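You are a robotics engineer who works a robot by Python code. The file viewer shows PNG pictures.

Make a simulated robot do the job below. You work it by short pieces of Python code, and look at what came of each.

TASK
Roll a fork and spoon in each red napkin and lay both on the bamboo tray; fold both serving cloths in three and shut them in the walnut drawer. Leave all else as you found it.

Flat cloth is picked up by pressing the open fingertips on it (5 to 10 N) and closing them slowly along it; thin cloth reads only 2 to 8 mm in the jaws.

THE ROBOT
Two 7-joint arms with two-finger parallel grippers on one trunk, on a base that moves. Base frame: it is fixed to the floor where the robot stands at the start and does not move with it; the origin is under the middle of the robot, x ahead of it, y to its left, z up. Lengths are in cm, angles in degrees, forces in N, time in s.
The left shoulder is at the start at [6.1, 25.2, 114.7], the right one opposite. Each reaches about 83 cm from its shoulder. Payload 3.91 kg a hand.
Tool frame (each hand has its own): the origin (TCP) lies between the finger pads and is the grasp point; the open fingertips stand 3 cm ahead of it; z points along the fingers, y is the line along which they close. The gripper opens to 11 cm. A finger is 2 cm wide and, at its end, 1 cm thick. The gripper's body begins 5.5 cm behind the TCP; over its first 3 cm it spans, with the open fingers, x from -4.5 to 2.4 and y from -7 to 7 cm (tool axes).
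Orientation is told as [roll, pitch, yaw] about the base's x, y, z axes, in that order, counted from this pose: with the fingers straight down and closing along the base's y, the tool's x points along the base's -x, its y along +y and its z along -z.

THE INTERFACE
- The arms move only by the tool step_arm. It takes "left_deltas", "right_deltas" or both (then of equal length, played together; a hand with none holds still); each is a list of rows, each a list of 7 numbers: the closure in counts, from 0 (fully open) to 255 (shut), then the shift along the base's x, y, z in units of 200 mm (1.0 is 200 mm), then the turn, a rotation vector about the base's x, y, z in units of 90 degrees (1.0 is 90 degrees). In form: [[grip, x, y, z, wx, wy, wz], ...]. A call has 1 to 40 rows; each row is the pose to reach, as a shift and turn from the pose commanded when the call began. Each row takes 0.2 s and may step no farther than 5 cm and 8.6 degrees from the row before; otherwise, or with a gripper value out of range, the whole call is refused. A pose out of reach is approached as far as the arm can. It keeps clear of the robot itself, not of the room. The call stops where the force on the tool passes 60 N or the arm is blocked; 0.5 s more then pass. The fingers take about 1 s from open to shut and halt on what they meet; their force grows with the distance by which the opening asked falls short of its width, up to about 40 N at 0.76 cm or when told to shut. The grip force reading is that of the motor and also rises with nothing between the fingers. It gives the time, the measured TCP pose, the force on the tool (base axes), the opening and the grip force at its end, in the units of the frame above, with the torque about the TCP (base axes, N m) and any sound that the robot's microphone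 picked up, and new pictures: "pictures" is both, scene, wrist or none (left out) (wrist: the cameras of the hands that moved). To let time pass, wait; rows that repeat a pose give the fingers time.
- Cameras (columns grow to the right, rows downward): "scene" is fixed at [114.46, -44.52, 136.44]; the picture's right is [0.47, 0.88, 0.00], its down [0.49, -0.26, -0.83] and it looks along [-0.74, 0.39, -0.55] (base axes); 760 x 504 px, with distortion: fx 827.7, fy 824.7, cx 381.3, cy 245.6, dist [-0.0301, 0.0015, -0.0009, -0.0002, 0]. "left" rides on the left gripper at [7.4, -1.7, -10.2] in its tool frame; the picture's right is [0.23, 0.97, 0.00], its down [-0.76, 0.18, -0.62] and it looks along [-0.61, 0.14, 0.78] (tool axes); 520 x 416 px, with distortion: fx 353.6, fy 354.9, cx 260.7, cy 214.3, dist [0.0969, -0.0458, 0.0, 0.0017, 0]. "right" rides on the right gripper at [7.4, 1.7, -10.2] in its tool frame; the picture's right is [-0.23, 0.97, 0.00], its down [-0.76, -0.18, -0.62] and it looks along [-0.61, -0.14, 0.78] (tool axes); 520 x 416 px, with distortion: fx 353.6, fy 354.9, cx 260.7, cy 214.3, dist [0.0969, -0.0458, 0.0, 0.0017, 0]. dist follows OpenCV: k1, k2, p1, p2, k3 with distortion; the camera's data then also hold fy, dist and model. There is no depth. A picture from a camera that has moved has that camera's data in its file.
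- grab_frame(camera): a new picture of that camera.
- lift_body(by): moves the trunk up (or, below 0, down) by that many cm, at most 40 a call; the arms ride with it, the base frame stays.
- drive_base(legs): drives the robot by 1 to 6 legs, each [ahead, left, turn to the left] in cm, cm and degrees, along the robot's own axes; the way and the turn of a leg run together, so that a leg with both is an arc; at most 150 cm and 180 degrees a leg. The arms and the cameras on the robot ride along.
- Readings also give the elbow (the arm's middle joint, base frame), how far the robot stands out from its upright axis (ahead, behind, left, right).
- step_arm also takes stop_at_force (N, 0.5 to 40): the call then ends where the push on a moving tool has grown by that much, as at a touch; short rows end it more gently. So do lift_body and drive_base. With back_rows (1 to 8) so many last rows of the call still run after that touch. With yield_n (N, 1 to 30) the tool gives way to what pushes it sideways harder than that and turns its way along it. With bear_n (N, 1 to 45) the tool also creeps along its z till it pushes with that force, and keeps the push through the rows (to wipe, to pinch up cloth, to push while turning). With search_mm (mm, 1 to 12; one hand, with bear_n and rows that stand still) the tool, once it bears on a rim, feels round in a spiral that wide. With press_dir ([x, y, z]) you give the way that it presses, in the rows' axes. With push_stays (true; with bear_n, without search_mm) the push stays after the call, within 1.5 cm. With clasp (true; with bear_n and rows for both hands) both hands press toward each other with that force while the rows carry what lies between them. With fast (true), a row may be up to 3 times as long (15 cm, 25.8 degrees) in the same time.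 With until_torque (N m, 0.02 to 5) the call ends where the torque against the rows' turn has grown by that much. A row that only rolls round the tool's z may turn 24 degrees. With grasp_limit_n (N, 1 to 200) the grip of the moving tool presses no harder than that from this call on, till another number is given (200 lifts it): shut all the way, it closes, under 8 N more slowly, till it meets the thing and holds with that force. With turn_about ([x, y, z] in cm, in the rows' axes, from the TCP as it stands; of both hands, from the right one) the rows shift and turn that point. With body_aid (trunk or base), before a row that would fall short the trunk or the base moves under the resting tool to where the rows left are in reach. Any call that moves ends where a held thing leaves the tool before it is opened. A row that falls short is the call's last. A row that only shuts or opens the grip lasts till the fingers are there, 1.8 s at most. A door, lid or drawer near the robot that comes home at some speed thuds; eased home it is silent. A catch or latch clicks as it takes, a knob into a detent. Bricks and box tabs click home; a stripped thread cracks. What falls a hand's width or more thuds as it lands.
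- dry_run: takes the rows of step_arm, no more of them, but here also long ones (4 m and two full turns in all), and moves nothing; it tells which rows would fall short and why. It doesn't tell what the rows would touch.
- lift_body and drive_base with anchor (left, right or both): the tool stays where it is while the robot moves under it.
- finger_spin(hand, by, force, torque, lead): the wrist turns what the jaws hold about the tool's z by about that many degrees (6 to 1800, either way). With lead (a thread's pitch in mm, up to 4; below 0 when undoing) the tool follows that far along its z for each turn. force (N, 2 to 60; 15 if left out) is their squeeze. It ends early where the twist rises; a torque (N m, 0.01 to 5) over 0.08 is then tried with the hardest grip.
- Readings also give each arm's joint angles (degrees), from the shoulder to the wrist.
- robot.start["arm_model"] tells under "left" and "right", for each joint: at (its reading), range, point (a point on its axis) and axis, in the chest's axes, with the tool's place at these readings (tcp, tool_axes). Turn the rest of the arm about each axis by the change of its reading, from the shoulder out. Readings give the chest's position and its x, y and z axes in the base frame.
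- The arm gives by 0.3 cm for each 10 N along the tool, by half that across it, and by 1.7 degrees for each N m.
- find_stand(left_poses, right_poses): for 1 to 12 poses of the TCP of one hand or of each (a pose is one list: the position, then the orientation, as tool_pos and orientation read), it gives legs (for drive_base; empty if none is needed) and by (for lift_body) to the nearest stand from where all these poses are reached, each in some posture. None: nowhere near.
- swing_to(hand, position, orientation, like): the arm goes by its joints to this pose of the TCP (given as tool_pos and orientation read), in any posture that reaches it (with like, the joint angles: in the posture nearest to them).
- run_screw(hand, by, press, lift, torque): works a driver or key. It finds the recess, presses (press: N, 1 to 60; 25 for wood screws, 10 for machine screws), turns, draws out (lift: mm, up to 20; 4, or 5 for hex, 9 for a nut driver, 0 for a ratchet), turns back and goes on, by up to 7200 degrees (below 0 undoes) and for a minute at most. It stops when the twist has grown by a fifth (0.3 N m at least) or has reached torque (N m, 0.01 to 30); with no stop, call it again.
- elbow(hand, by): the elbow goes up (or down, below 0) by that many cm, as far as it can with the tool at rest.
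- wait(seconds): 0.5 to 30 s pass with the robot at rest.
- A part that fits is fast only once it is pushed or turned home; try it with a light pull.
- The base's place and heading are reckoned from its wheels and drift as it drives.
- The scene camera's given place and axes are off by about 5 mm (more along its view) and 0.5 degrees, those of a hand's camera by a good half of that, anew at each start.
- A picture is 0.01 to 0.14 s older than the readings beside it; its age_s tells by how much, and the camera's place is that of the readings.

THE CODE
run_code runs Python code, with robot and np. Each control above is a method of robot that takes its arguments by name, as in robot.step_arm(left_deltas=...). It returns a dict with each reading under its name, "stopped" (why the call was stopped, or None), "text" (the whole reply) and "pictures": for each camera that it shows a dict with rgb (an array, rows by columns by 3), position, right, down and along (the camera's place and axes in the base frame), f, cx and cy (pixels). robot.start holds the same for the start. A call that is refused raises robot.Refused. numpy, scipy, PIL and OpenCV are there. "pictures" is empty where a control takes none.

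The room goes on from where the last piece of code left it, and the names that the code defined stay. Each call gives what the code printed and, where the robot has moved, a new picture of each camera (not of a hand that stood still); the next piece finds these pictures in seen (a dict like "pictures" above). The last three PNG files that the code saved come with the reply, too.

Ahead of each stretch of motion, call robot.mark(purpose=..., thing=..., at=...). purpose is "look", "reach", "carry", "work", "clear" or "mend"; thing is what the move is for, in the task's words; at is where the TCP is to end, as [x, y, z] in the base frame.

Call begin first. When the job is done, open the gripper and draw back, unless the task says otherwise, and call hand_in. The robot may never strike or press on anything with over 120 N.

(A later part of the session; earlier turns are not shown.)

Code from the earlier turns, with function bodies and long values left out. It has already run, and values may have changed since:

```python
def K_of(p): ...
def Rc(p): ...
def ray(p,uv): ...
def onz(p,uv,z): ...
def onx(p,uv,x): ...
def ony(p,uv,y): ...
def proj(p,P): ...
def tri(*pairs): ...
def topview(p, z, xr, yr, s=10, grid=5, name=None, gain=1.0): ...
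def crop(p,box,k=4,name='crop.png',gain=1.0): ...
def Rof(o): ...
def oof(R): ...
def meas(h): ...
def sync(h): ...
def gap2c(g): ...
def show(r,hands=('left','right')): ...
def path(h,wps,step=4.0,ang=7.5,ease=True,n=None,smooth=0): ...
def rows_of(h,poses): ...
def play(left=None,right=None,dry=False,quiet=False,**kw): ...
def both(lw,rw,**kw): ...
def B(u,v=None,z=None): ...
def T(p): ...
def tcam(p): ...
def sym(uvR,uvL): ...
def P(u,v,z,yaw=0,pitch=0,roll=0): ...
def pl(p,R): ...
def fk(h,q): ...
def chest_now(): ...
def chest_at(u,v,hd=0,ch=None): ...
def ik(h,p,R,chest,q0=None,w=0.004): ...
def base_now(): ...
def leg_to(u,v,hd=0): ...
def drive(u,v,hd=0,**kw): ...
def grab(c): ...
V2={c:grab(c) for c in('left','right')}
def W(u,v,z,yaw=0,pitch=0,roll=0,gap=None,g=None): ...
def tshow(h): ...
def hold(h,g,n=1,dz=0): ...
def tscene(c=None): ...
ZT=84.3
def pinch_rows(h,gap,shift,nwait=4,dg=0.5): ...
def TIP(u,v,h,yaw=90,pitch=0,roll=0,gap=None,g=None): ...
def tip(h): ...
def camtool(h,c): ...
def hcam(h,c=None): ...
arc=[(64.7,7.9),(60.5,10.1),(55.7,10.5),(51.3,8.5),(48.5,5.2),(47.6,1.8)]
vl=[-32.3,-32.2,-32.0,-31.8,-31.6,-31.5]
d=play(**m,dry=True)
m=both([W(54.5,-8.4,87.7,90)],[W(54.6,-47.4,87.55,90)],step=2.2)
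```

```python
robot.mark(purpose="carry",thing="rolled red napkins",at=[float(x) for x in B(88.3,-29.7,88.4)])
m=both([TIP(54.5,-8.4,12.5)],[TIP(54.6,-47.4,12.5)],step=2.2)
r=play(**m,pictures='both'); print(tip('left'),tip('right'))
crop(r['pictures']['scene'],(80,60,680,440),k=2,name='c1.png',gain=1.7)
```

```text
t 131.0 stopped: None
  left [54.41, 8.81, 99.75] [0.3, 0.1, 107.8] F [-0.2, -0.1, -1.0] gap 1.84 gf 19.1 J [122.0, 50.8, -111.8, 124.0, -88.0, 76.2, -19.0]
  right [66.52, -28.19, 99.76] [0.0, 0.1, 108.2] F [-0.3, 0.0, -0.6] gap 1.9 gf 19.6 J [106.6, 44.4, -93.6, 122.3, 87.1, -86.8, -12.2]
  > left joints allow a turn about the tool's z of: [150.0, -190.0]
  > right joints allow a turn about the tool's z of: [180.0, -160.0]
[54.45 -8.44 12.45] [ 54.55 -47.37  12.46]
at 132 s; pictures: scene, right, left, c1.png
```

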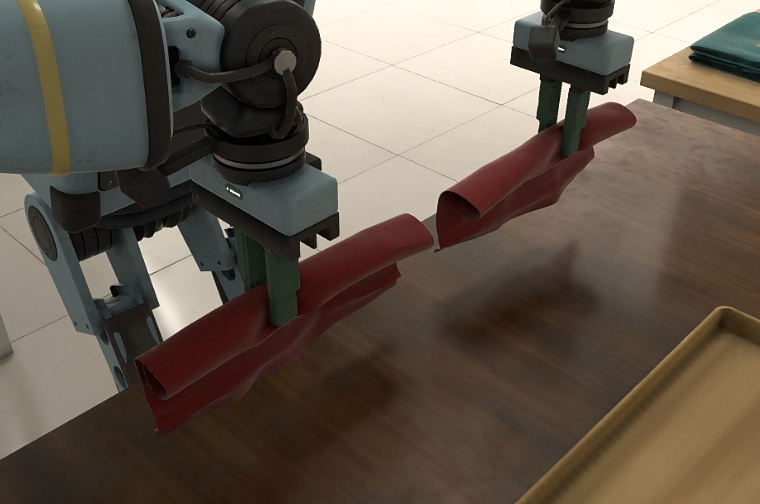

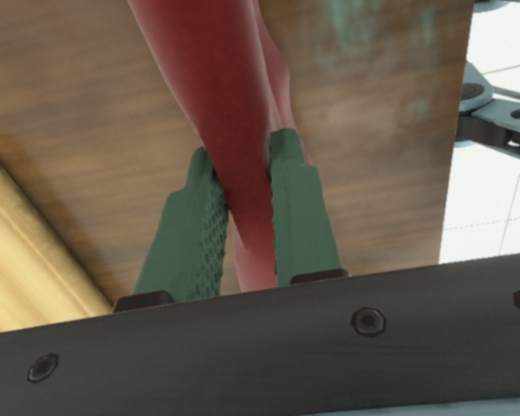

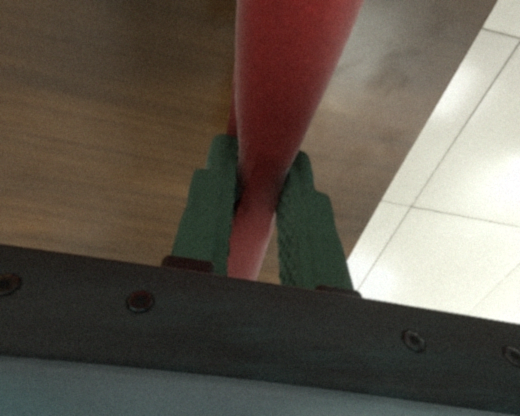

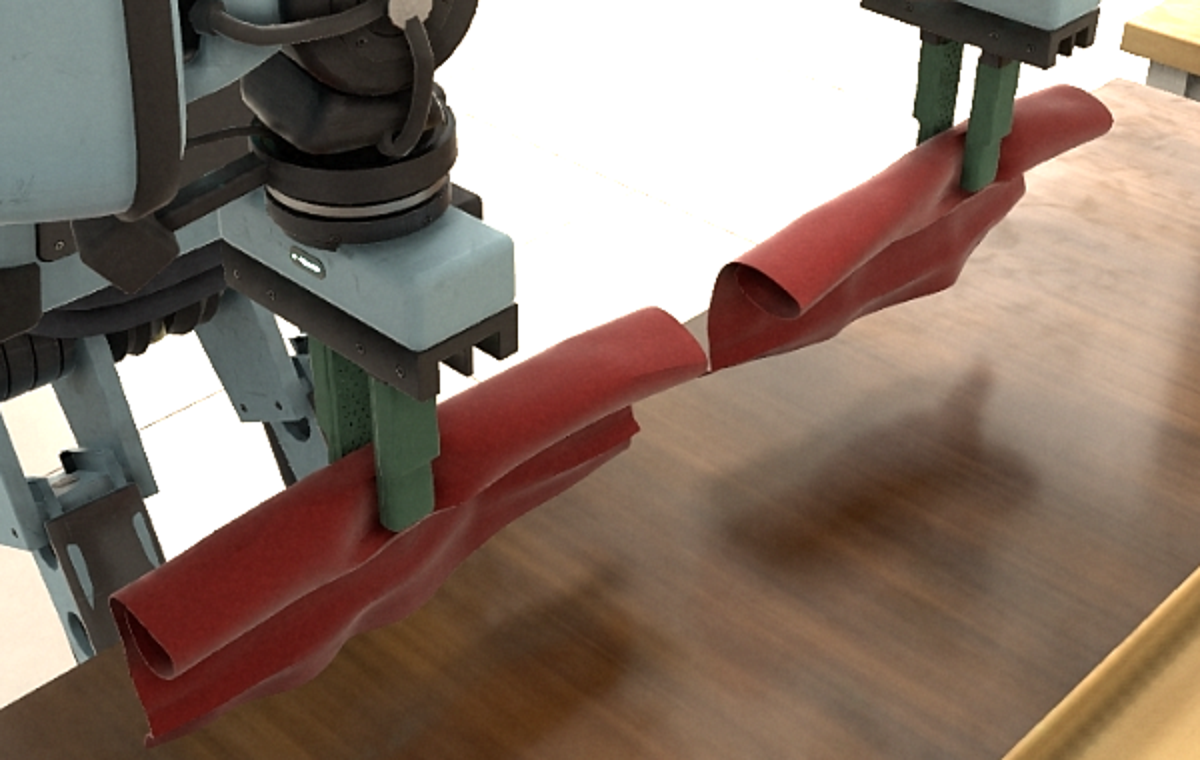

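```python
s=tscene(r['pictures']['scene'])
for uv in[(155,433),(225,403),(290,358),(398,277),(436,248),(556,203),(592,150)]: print(uv,onx(s,uv,53.0)-[0,0,ZT])
CH1=(np.array([2.0,0,121.8]),np.array([[0.9527,0,-0.304],[0,1,0],[0.304,0,0.9527]]).T)
ch=chest_at(29,-22,ch=CH1)
for nm,h,ps in[('B0','right',TIP(93,-29.7,8,90,0,-12)),('B1','right',TIP(88.5,-29.7,1)),('A0','left',TIP(85,-25.4,8)),('A1','left',TIP(80.3,-25.4,1))]:
    print(nm,*ik(h,ps[0],ps[1],ch))
r=drive(29,-22); tshow('left'); tshow('right')
```

```text
(155, 433) [ 53.   -58.49   5.9 ]
(225, 403) [ 53.   -52.12   4.57]
(290, 358) [ 53.   -45.2    5.02]
(398, 277) [ 53.   -31.78   6.62]
(436, 248) [ 53.   -26.4    7.32]
(556, 203) [53.   -5.11  3.35]
(592, 150) [53.    1.39  7.82]
B0 [103.  11. -96.  59.  80. -74. -40.] 0.0 [ 66. -50. 118.]
B1 [ 96.   8. -94.  53.  84. -78. -44.] 0.0 [ 65. -49. 114.]
A0 [103.  -3. -95.  54. -91.  83. -33.] 0.0 [ 66.  -1. 118.]
A1 [ 96.   1. -98.  66. -98.  78. -24.] 0.0 [ 65.   1. 114.]
t 140.1 stopped: None
  left [64.63, 21.13, 99.74] [0.3, 0.1, 108.0] F [-0.1, -0.1, -0.9] gap 1.84 gf 18.5 J [122.0, 50.8, -111.8, 124.0, -88.0, 76.2, -19.0]
  right [76.85, -15.81, 99.73] [0.0, 0.1, 108.4] F [0.0, -0.3, -0.8] gap 1.9 gf 18.7 J [106.5, 44.4, -93.7, 122.3, 87.0, -86.8, -12.1]
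base (table axes) [ 29.14 -22.11   0.  ] 0.3000000000000007 stands out [44.0, 28.0, 56.0, 53.0]
left uvz [68.    0.12 99.74] rpy [ 0.3  0.1 90. ] F [-0.13 -0.06 -0.9 ] gap 1.84 elbow [ 55.48  27.41 126.  ]
right uvz [ 68.2  -38.78  99.73] rpy [ 0.   0.1 90.4] F [-0.09 -0.29 -0.8 ] gap 1.9 elbow [ 59.01 -68.18 120.7 ]
at 141 s; pictures: scene, right, left
```

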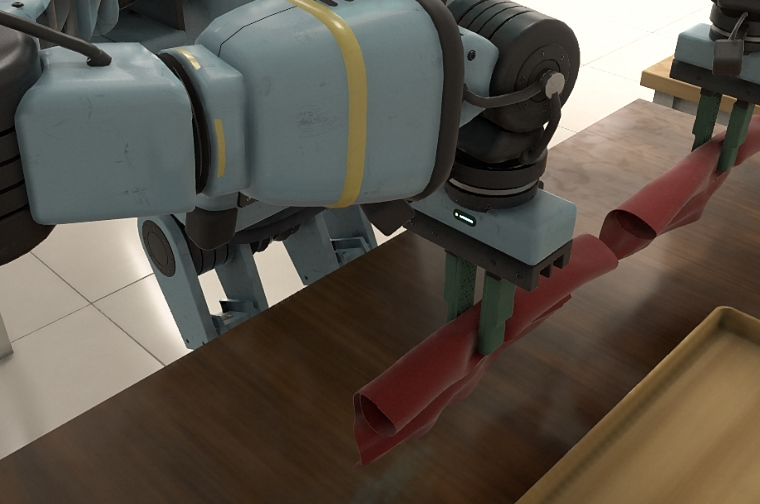

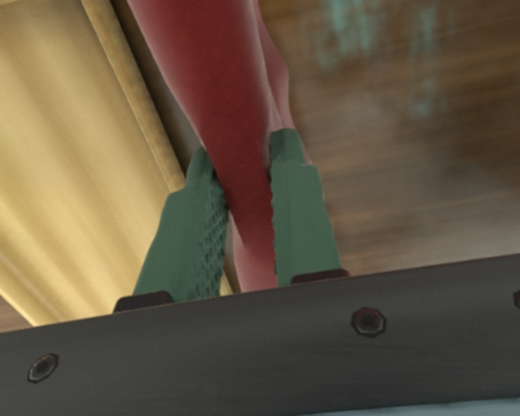

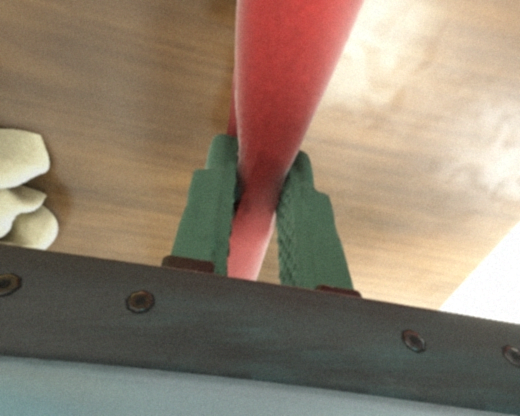

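```python
c=hcam('right'); topview(c,ZT+2.6,(62,100),(-48,-4),s=20,name='t1.png',grid=2)
pa=path('right',[TIP(80,-35,13),TIP(92.3,-29.7,11,90,0,-8)],step=3.2,smooth=0.8)
d=play(right=pa,dry=True)
if 'every row' in d['text']:
    r=play(right=pa,pictures='both'); print(tip('right'))
    topview(hcam('right',r['pictures']['right']),ZT+2.6,(70,105),(-44,-4),s=20,name='t2.png',grid=2)
```

```text
10 rows: every row is in reach
t 147.8 stopped: None
  right [96.49, 0.17, 98.26] [-7.9, 0.1, 107.9] F [-0.1, -0.2, -0.7] gap 1.9 gf 19.0 J [103.7, 10.6, -91.5, 57.5, 82.2, -80.9, -42.0]
  > right joints allow a turn about the tool's z of: [210.0, -130.0]
[ 92.23 -29.66  10.99]
at 148 s; pictures: scene, right, t1.png, t2.png
```

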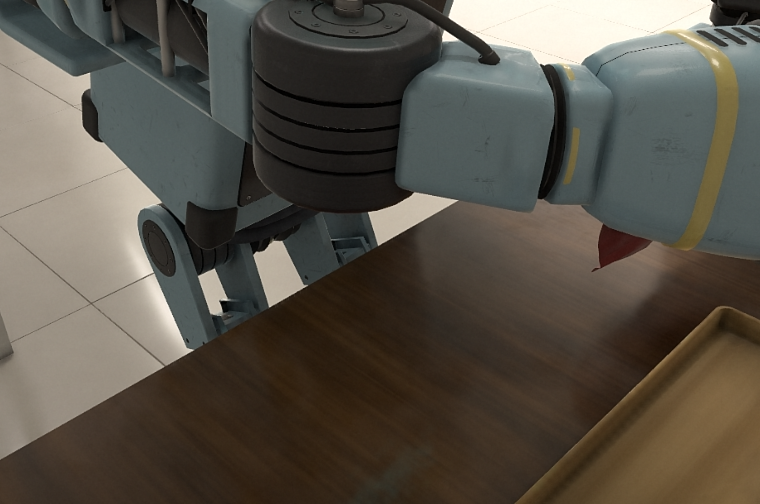

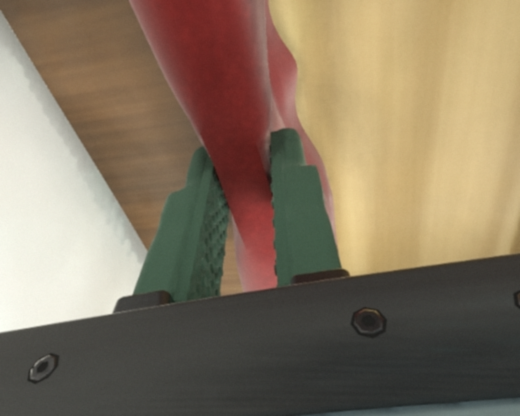

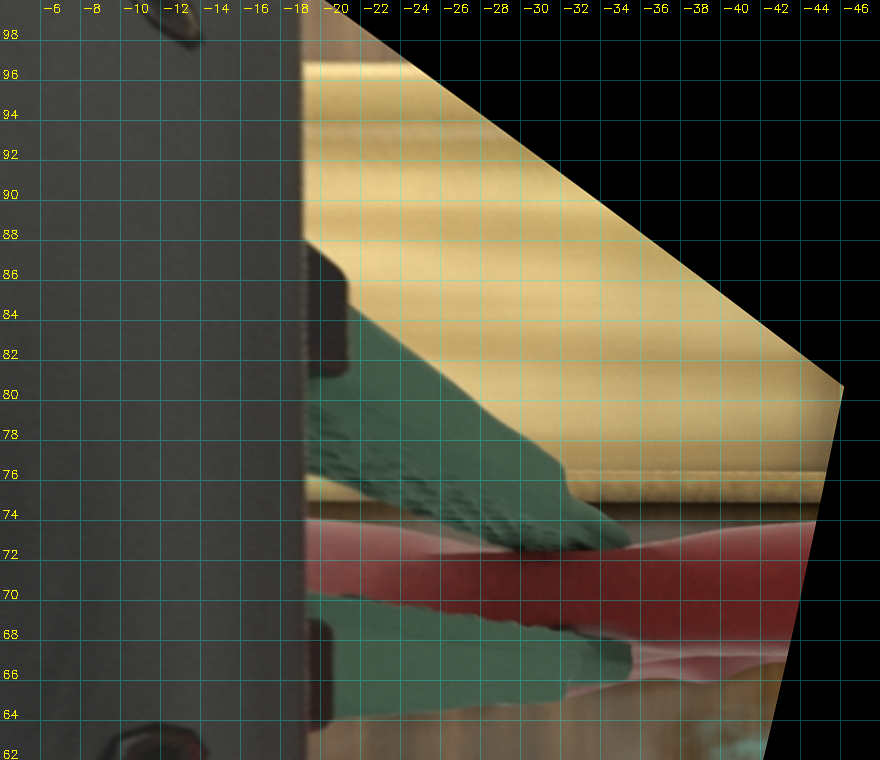

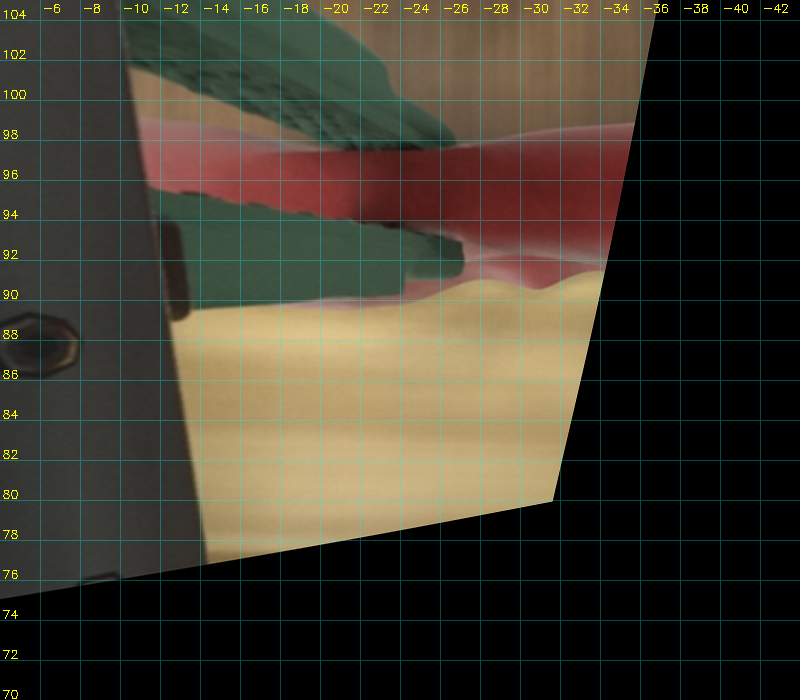

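```python
pa=path('right',[TIP(94.3,-29.7,9.2,90,0,-12),TIP(93.8,-29.7,7.0,90,0,-11),TIP(91.7,-29.7,4.3,90,0,-6),TIP(88.8,-29.7,2.4,90,0,0)],step=1.3,smooth=0.6)
d=play(right=pa,dry=True)
if 'every row' in d['text']:
    r=play(right=pa,quiet=True)
    r=play(right=path('right',[TIP(88.2,-29.7,1.5),TIP(88.2,-29.7,0.3)],step=0.3,ease=False),stop_at_force=3,pictures='both'); print(tip('right'))
    topview(hcam('right',r['pictures']['right']),ZT+1,(75,100),(-44,-14),s=25,name='t2.png',grid=2)
```

```text
11 rows: every row is in reach
t 157.9 stopped: stopped in row 8 (right hand): the force on the tool changed by as much as was asked; the commanded pose now lies on the row's line, as far along as the tool got
  right [92.95, -0.98, 88.13] [0.2, 0.1, 108.0] F [-0.2, -0.1, 1.0] gap 1.9 gf 18.7 J [95.6, 9.4, -95.2, 55.0, 84.4, -77.7, -43.0]
  > right joints allow a turn about the tool's z of: [210.0, -130.0]
  > stopped in row 8 (right hand): the force on the tool changed by as much as was asked; the commanded pose now lies on the row's line, as far along as the tool got
[ 88.09 -29.66   0.83]
at 158 s; pictures: scene, right, t2.png
```

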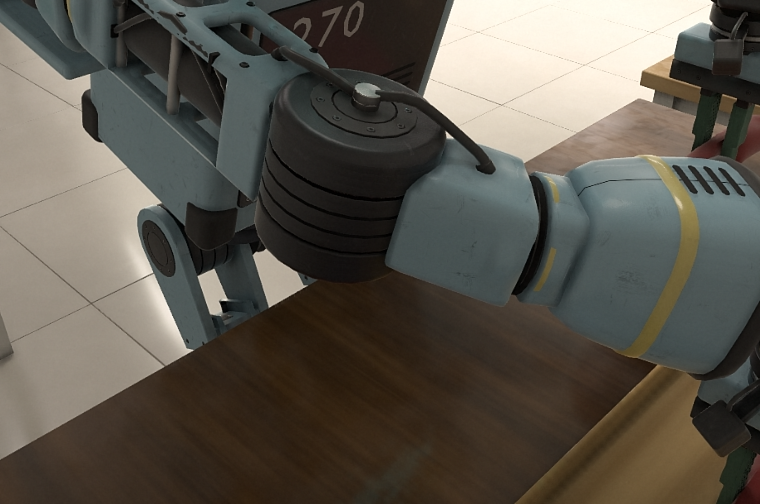

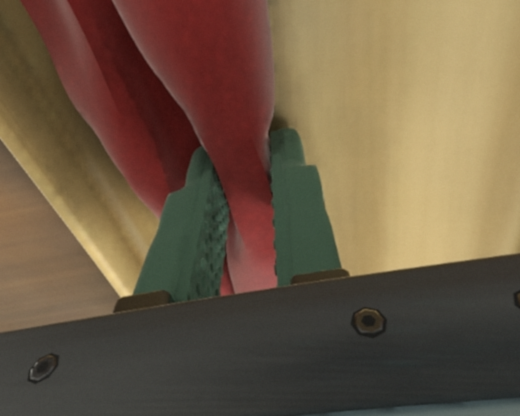

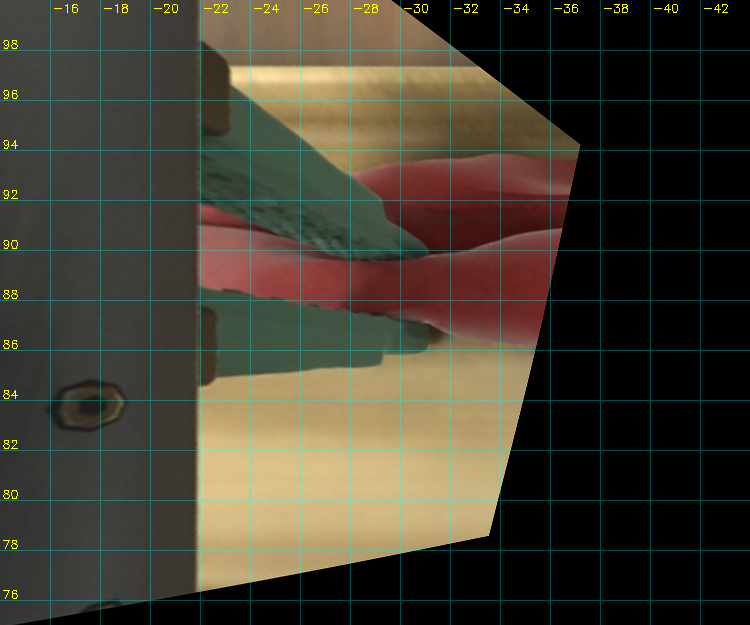

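```python
robot.mark(purpose="work",thing="rolled red napkin",at=[float(x) for x in B(90.5,-29.7,88.2)])
pa=path('right',[TIP(88.5,-29.7,2.0,90,0,1),TIP(90.2,-29.7,2.0,90,0,4),TIP(90.6,-29.7,1.05,90,0,5)],step=0.9,smooth=0.4)
d=play(right=pa,dry=True)
if 'every row' in d['text']:
    r=play(right=pa,pictures='wrist'); print(tip('right'))
    topview(hcam('right',r['pictures']['right']),ZT+1,(75,100),(-44,-14),s=25,name='t2.png',grid=2)
```

```text
7 rows: every row is in reach
t 161.5 stopped: None
  right [95.67, -0.2, 88.33] [4.7, 0.0, 108.0] F [-0.2, 0.0, -0.4] gap 1.9 gf 19.0 J [94.9, -1.7, -92.4, 29.1, 88.0, -82.0, -58.6]
  > right joints allow a turn about the tool's z of: [230.0, -110.0]
[ 90.68 -29.75   1.04]
at 162 s; pictures: scene, right, t2.png
```

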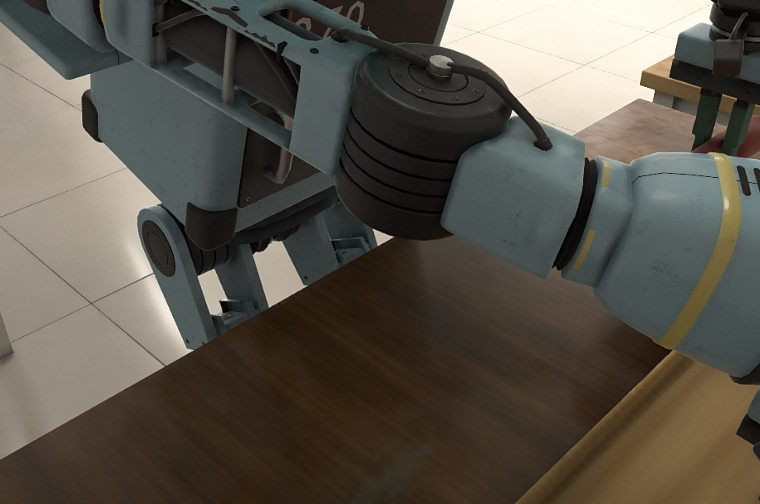

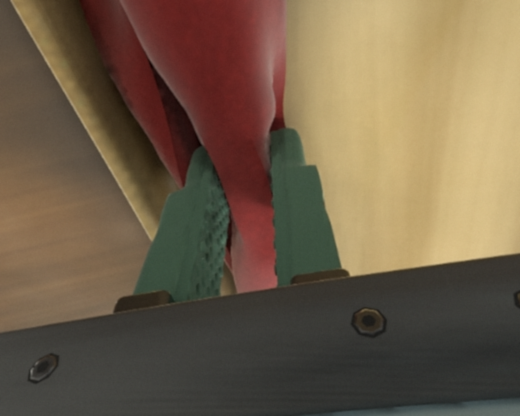

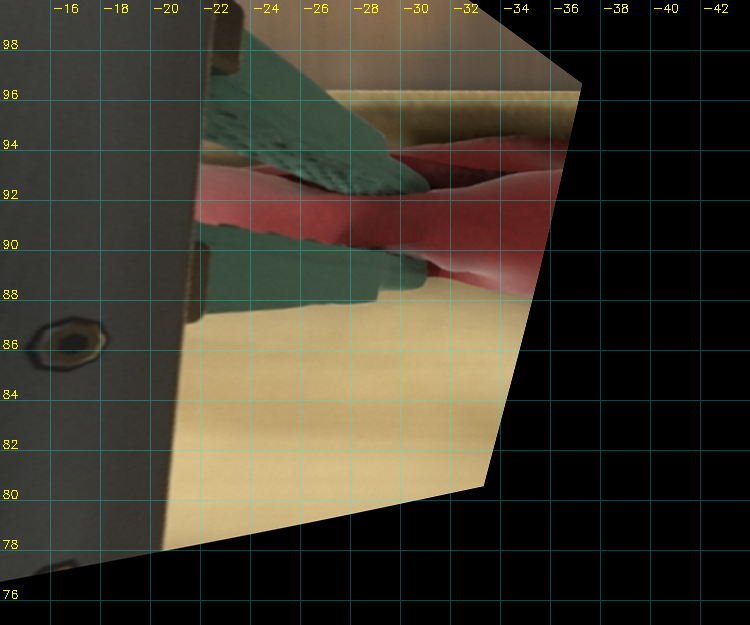

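```python
robot.mark(purpose="clear",thing="rolled red napkin",at=[float(x) for x in B(83,-52,100)])
pa=hold('right',gap2c(3.8),1,dz=-0.1)
r=play(right=pa,grasp_limit_n=200,quiet=True)
pa=path('right',[TIP(90.2,-29.9,6,90,0,0),TIP(84,-47,13,90,0,0,gap=4)],step=3.5,smooth=0.7)
d=play(right=pa,dry=True)
if 'every row' in d['text']:
    r=play(right=pa,pictures='both'); print(tip('right'))
    topview(hcam('right',r['pictures']['right']),ZT+1.5,(72,100),(-52,-6),s=22,name='t2.png',grid=2)
```

```text
10 rows: every row is in reach
t 165.6 stopped: None
  right [94.42, -18.76, 100.3] [-0.3, 0.0, 107.9] F [0.0, -0.1, 0.1] gap 3.81 gf 0.2 J [106.9, 41.3, -91.9, 86.2, 89.3, -87.3, -44.7]
  > right joints allow a turn about the tool's z of: [210.0, -120.0]
[ 84.02 -47.02  13.  ]
at 166 s; pictures: scene, right, t2.png
```

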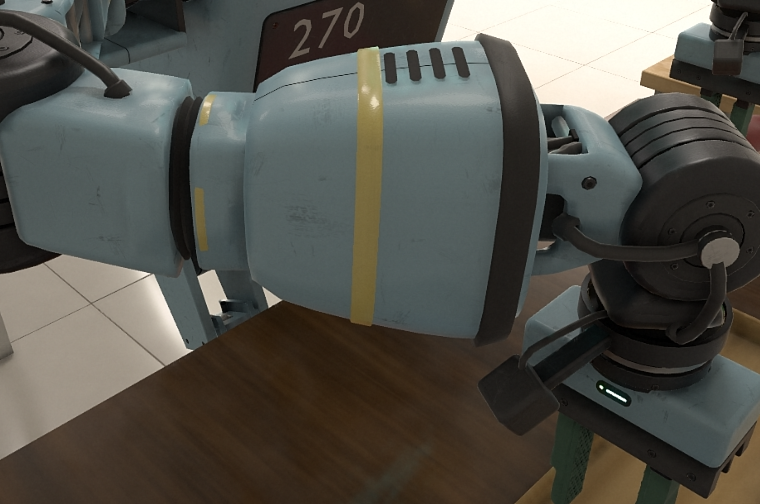

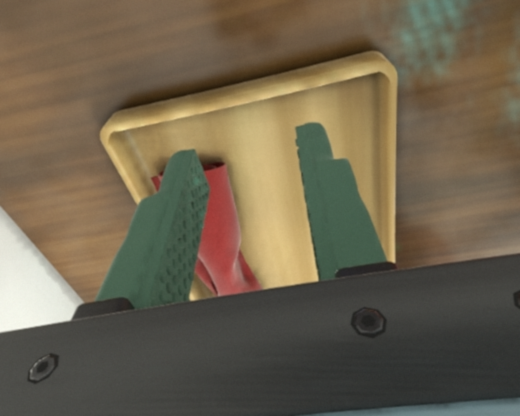

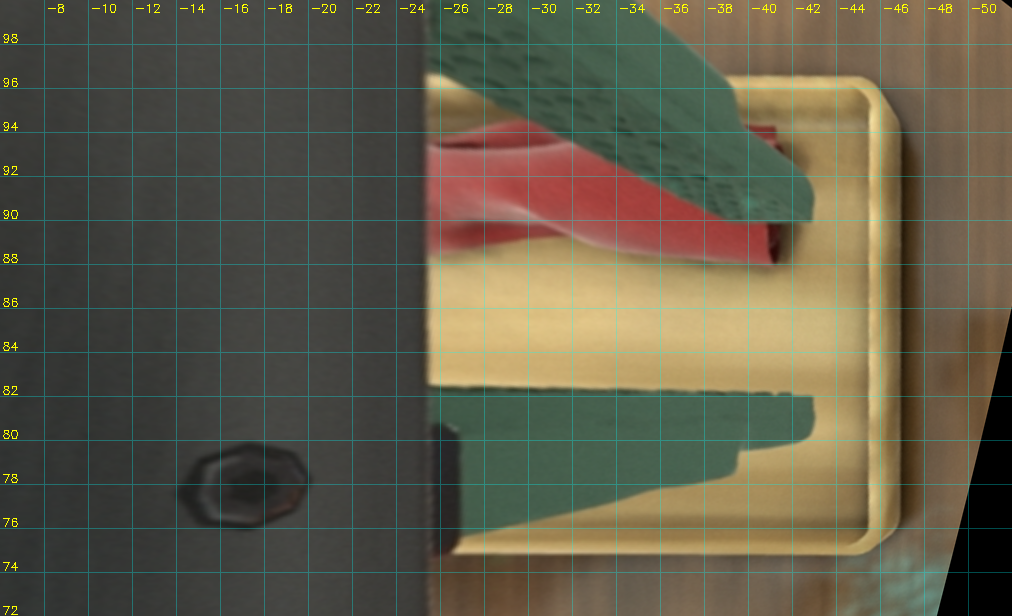

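```python
robot.mark(purpose="carry",thing="rolled red napkin",at=[float(x) for x in B(81.6,-25.4,88.4)])
n=14
m=dict(left=path('left',[TIP(76,-12,13.5),TIP(86.0,-25.4,11.5)],n=n,smooth=0.8),right=path('right',[TIP(80,-65,17,10,0,0,gap=5)],n=n))
d=play(**m,dry=True)
if 'every row' in d['text']:
    r=play(**m,grasp_limit_n=200,pictures='both'); print(tip('left'),tip('right'))
    VB1=hcam('right',r['pictures']['right'])
    topview(hcam('left',r['pictures']['left']),ZT+2,(70,100),(-36,0),s=22,name='t1.png',grid=2)
```

```text
14 rows: every row is in reach
t 169.9 stopped: None
  left [89.56, 2.38, 98.81] [-0.2, 0.0, 108.0] F [-0.4, 0.0, -0.9] gap 1.82 gf 40.2 J [109.9, -4.9, -103.4, 50.9, -79.6, 80.9, -35.4]
  right [96.25, -37.07, 104.27] [0.0, -0.1, 28.0] F [-0.2, 0.1, 0.1] gap 4.99 gf 0.0 J [108.8, 62.9, -88.6, 87.7, 90.5, -92.5, 15.0]
  > left joints allow a turn about the tool's z of: [130.0, -210.0]
  > right joints allow a turn about the tool's z of: [150.0, -180.0]
[ 85.92 -25.41  11.51] [ 80.09 -65.    16.97]
at 171 s; pictures: scene, right, left, t1.png
```

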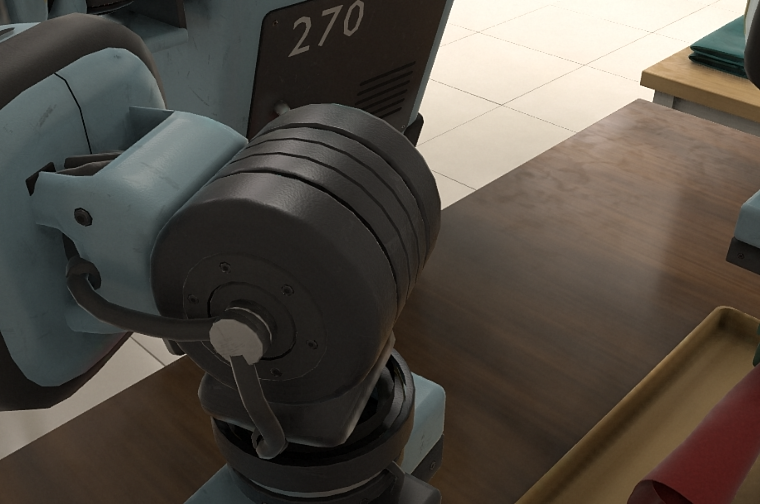

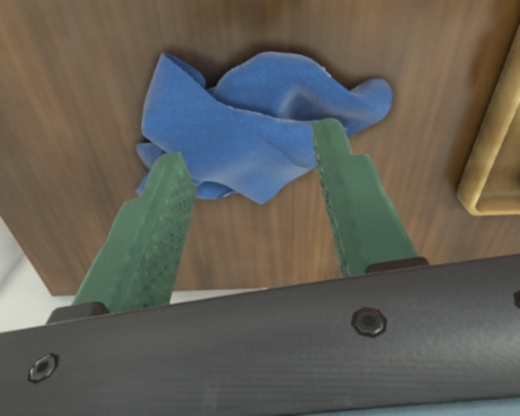

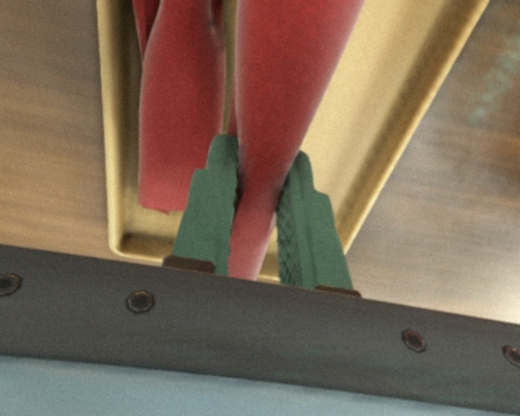

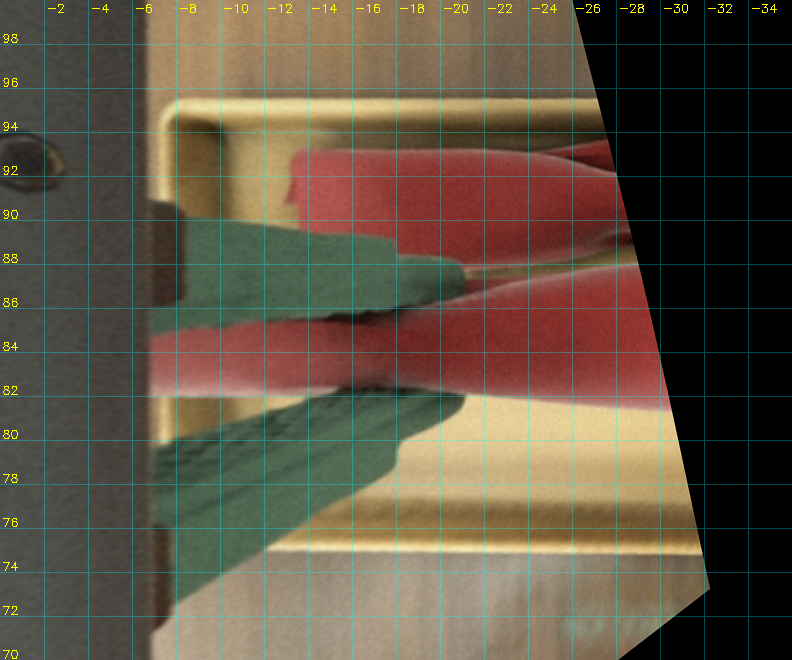

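```python
pa=path('left',[TIP(85.9,-25.4,9.6),TIP(84.6,-25.4,7.3),TIP(81.5,-25.4,4.4),TIP(80.5,-25.4,2.9),TIP(81.4,-25.4,2.0)],step=1.3,smooth=0.6)
r=play(left=pa,quiet=True)
r=play(left=path('left',[TIP(81.6,-25.4,0.5)],step=0.3,ease=False),stop_at_force=3,pictures='both'); print(tip('left'))
topview(hcam('left',r['pictures']['left']),ZT+1.5,(72,96),(-36,-14),s=25,name='t1.png',grid=2)
```

```text
t 175.6 stopped: stopped in row 6 (left hand): the force on the tool changed by as much as was asked; the commanded pose now lies on the row's line, as far along as the tool got
  left [85.39, 1.06, 88.46] [-0.2, 0.1, 108.1] F [-0.3, 0.1, 0.6] gap 1.82 gf 39.8 J [102.8, -2.2, -109.9, 61.5, -84.8, 70.3, -26.4]
  > left joints allow a turn about the tool's z of: [140.0, -200.0]
  > stopped in row 6 (left hand): the force on the tool changed by as much as was asked; the commanded pose now lies on the row's line, as far along as the tool got
[ 81.55 -25.38   1.16]
at 176 s; pictures: scene, left, t1.png
```

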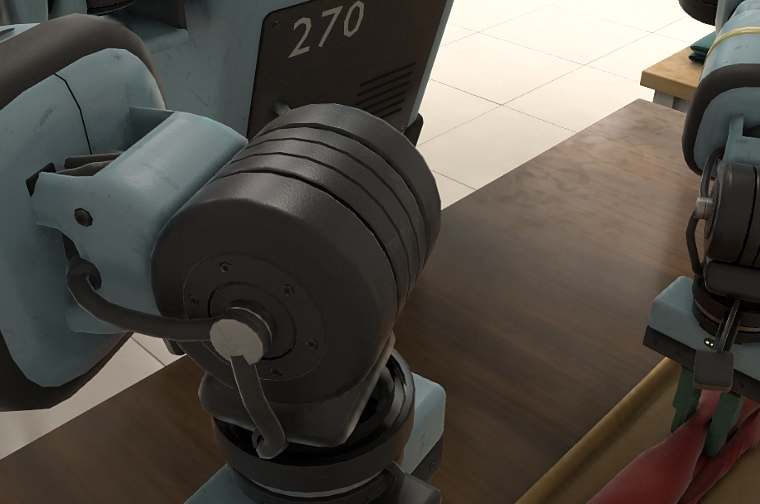

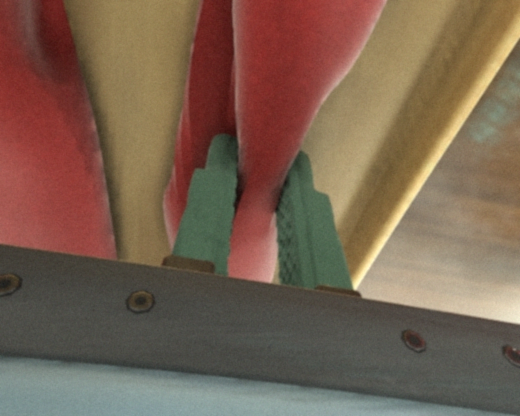

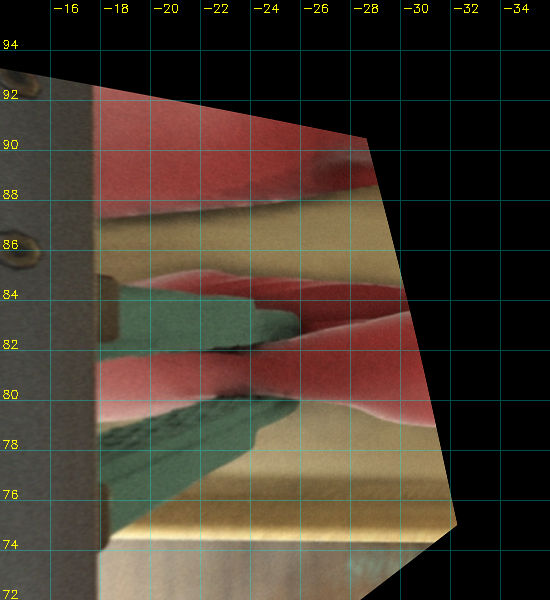

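```python
robot.mark(purpose="clear",thing="rolled red napkin",at=[float(x) for x in B(82,-25.4,104)])
r=play(left=hold('left',gap2c(3.8),1,dz=0.05),quiet=True)
pa=path('left',[TIP(81.6,-25.4,7,gap=4),TIP(83,-25,18,gap=9)],step=3.5,smooth=0.5)
r=play(left=pa,pictures='both'); print(tip('left'))
topview(hcam('left',r['pictures']['left']),ZT+2,(70,100),(-40,0),s=22,name='t1.png',grid=2)
crop(VB1,(120,30,410,220),k=4,name='c1.png')
topview(VB1,ZT+1,(74,102),(-84,-50),s=30,name='t2.png',grid=2)
```

```text
t 178.3 stopped: None
  left [86.65, 1.87, 105.25] [0.2, -0.1, 107.9] F [-0.3, 0.3, 0.0] gap 9.04 gf 0.1 J [117.2, 0.1, -100.7, 63.2, -76.5, 85.1, -28.6]
  > left joints allow a turn about the tool's z of: [140.0, -210.0]
[ 82.98 -24.99  17.95]
at 178 s; pictures: scene, left, t1.png, c1.png, t2.png
```

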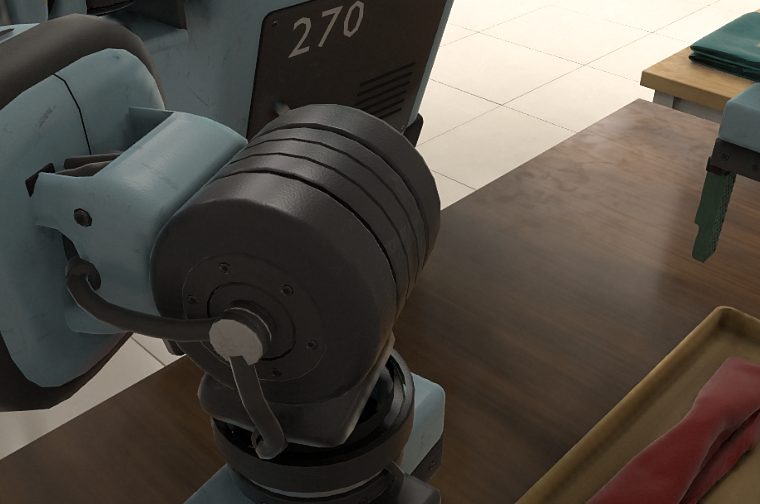

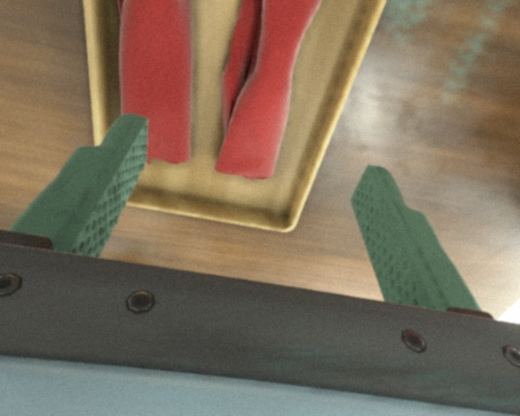

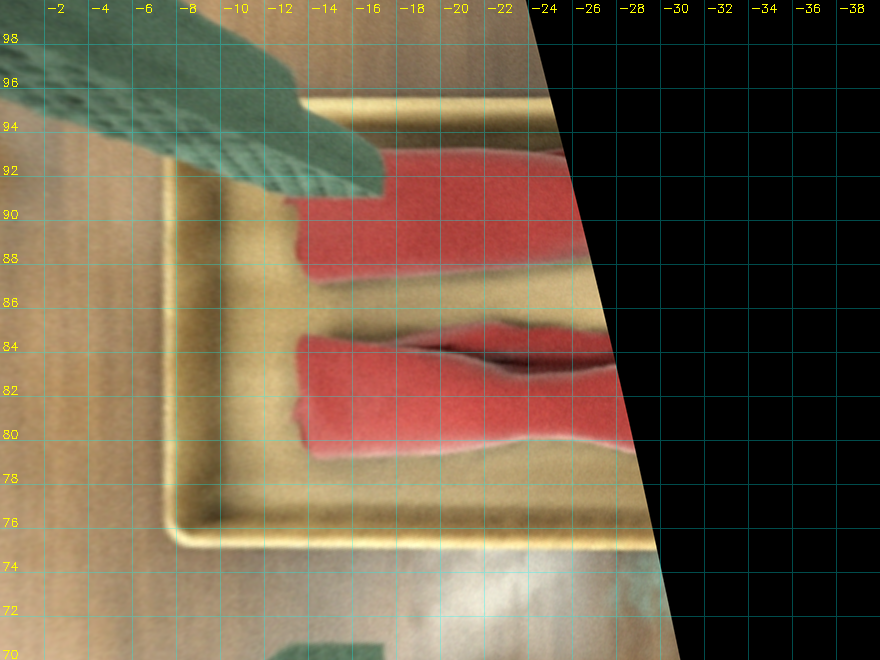

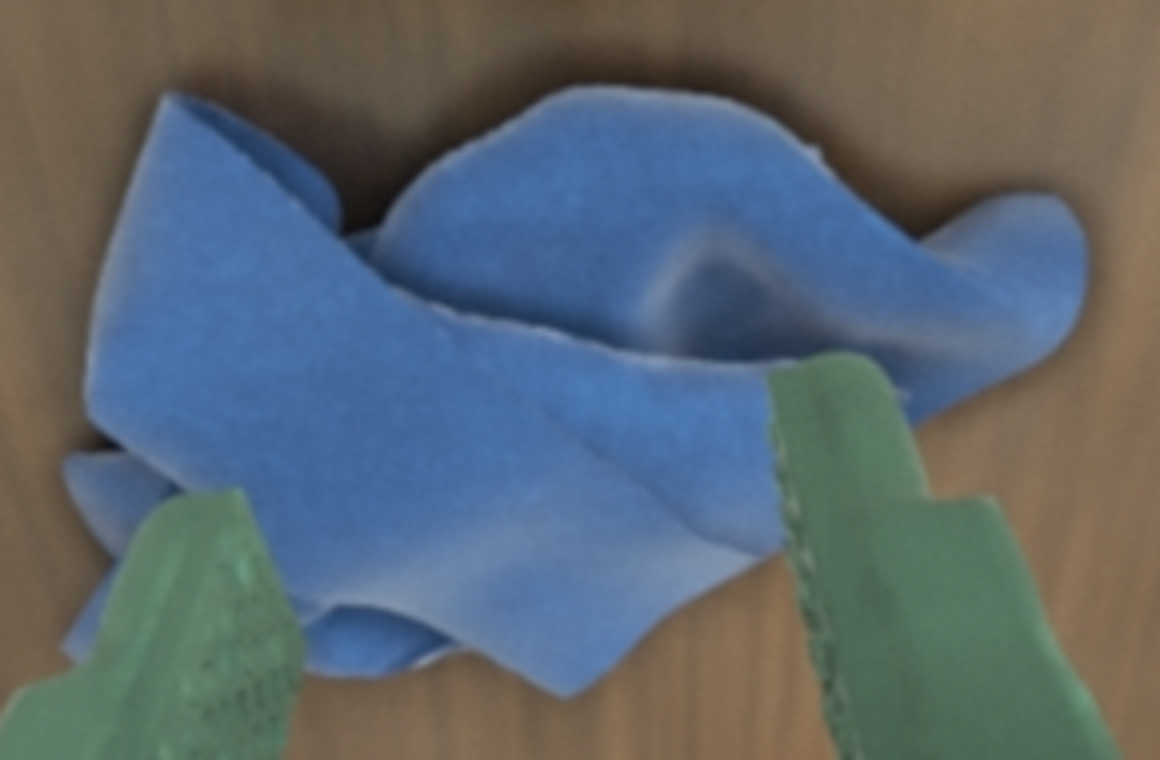

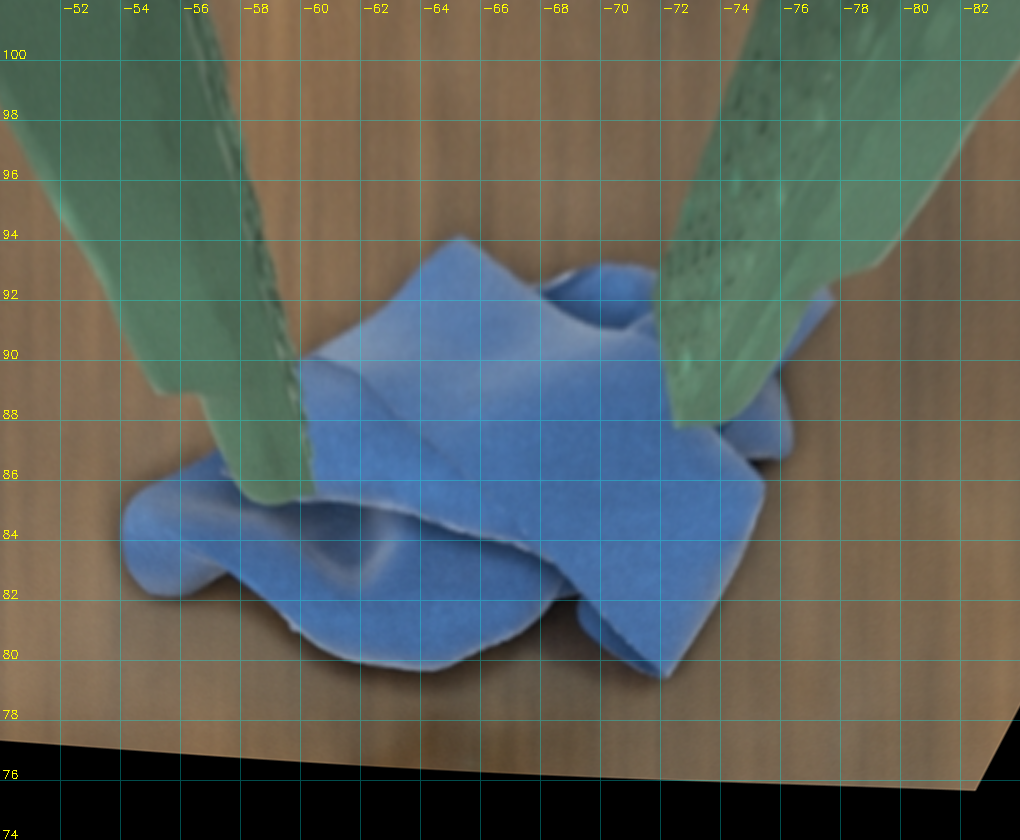

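```python
print(tri((VB1,(262,204)),(tcam(V2['right']),(245,199))))
robot.mark(purpose="reach",thing="blue serving cloth",at=[float(x) for x in TIP(92,-65.3,0,0,-15)[0]])
pa=path('right',[TIP(90,-65.3,8,0,-15,gap=4.5)],step=3.0)
d=play(right=pa,dry=True)
if 'every row' in d['text']:
    r=play(right=pa,pictures='wrist'); print(tip('right'))
    VB2=hcam('right',r['pictures']['right'])
    crop(VB2,(0,0,520,320),k=2,name='c1.png')
    topview(VB2,ZT+1,(80,102),(-82,-52),s=30,name='t2.png',grid=2)
```

```text
(array([ 93.41, -65.12,  86.46]), [0.13, 0.13])
7 rows: every row is in reach
t 180.0 stopped: None
  right [105.11, -34.52, 95.19] [-0.2, -14.9, 18.0] F [0.1, 0.0, -0.1] gap 4.7 gf 0.0 J [97.6, 54.4, -87.6, 73.1, 80.7, -68.9, 20.3]
  > right joints allow a turn about the tool's z of: [150.0, -190.0]
[ 90.07 -65.32   7.99]
at 180 s; pictures: scene, right, c1.png, t2.png
```

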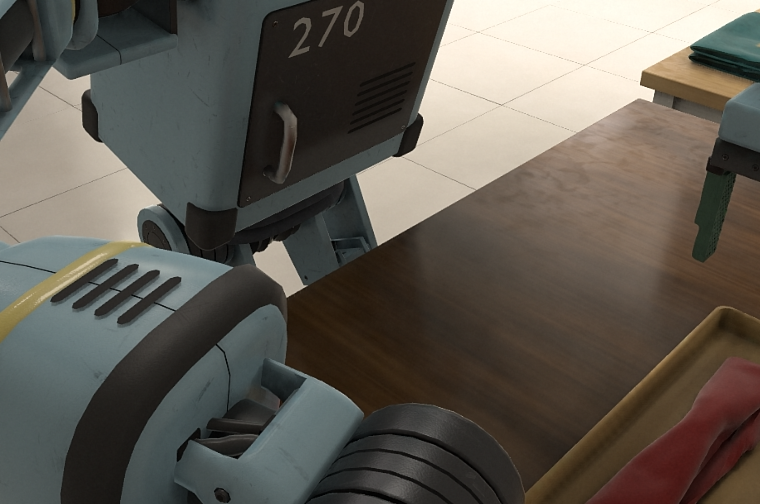

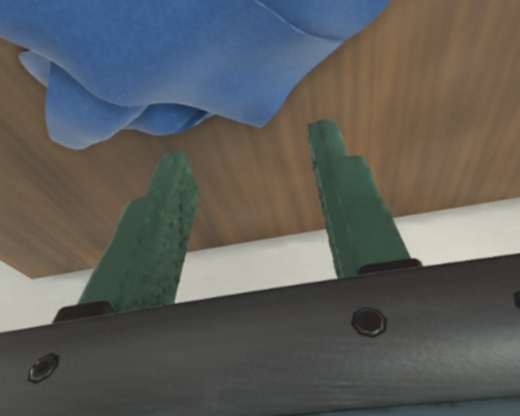

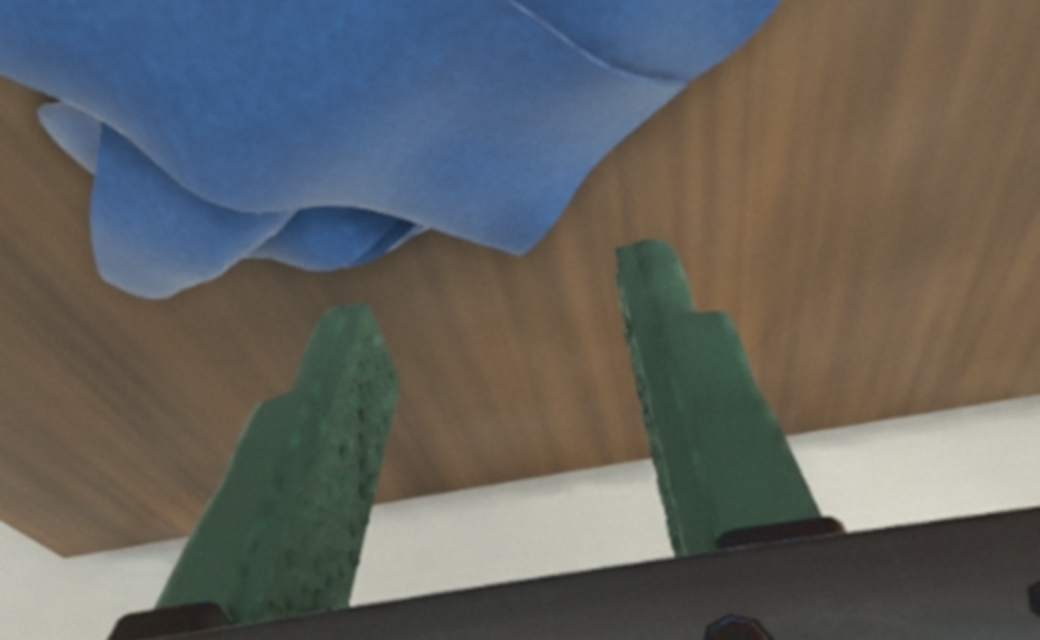

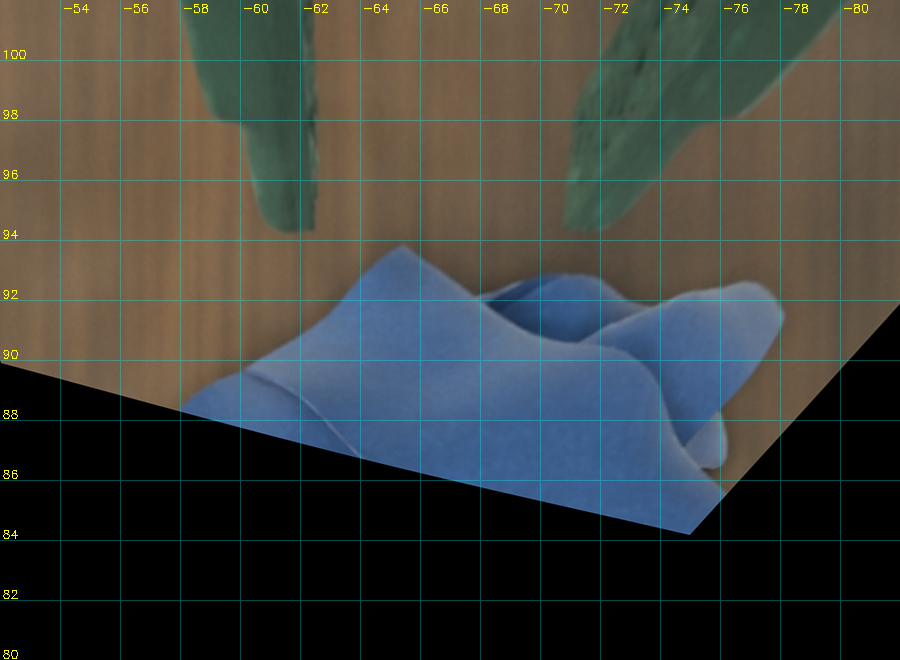

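```python
print('corner',tri((VB1,(262,204)),(VB2,(262,127))))
print('pleat end',tri((VB1,(310,169)),(VB2,(344,41))))
print('edge cross',tri((VB1,(237,193)),(VB2,(214,114.5))))
```

```text
corner (array([ 94.4 , -65.29,  84.78]), [0.12, 0.12])
pleat end (array([ 83.49, -61.85,  96.09]), [0.07, 0.07])
edge cross (array([ 91.36, -67.49,  86.77]), [0.2, 0.2])
at 180 s; pictures: none, as the robot has not moved
```

```python
pa=path('right',[TIP(92.7,-65.5,3.5,0,-10,gap=2.8),TIP(92.7,-65.5,1.0,0,-10)],step=2.0)
r=play(right=pa,quiet=True)
robot.mark(purpose="work",thing="blue serving cloth",at=[float(x) for x in TIP(92.7,-65.5,0,0,-10)[0]])
r=play(right=pinch_rows('right',2.8,(0,0,0),nwait=6),bear_n=6,pictures='wrist'); print(tip('right'))
crop(r['pictures']['right'],(100,0,400,260),k=3,name='c2.png',gain=1.3)
r=play(right=path('right',[TIP(91.5,-65.5,5,0,-10)],step=2),pictures='wrist'); sync('right'); print(tip('right'))
```

```text
t 184.8 stopped: None
  right [108.18, -33.79, 87.38] [-0.3, -10.1, 18.2] F [-0.8, -0.6, 5.8] gap 0.22 gf 40.1 J [91.7, 40.7, -88.1, 47.8, 85.0, -65.6, 7.9]
  > right joints allow a turn about the tool's z of: [160.0, -180.0]
[ 92.97 -65.58   0.13]
t 186.3 stopped: None
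  right [106.71, -34.14, 91.95] [0.1, -9.9, 18.1] F [0.1, -0.1, -0.2] gap 0.22 gf 39.8 J [95.3, 47.0, -87.1, 59.5, 83.6, -70.7, 13.2]
  > right joints allow a turn about the tool's z of: [160.0, -180.0]
[ 91.45 -65.44   4.69]
at 186 s; pictures: scene, right, c2.png
```

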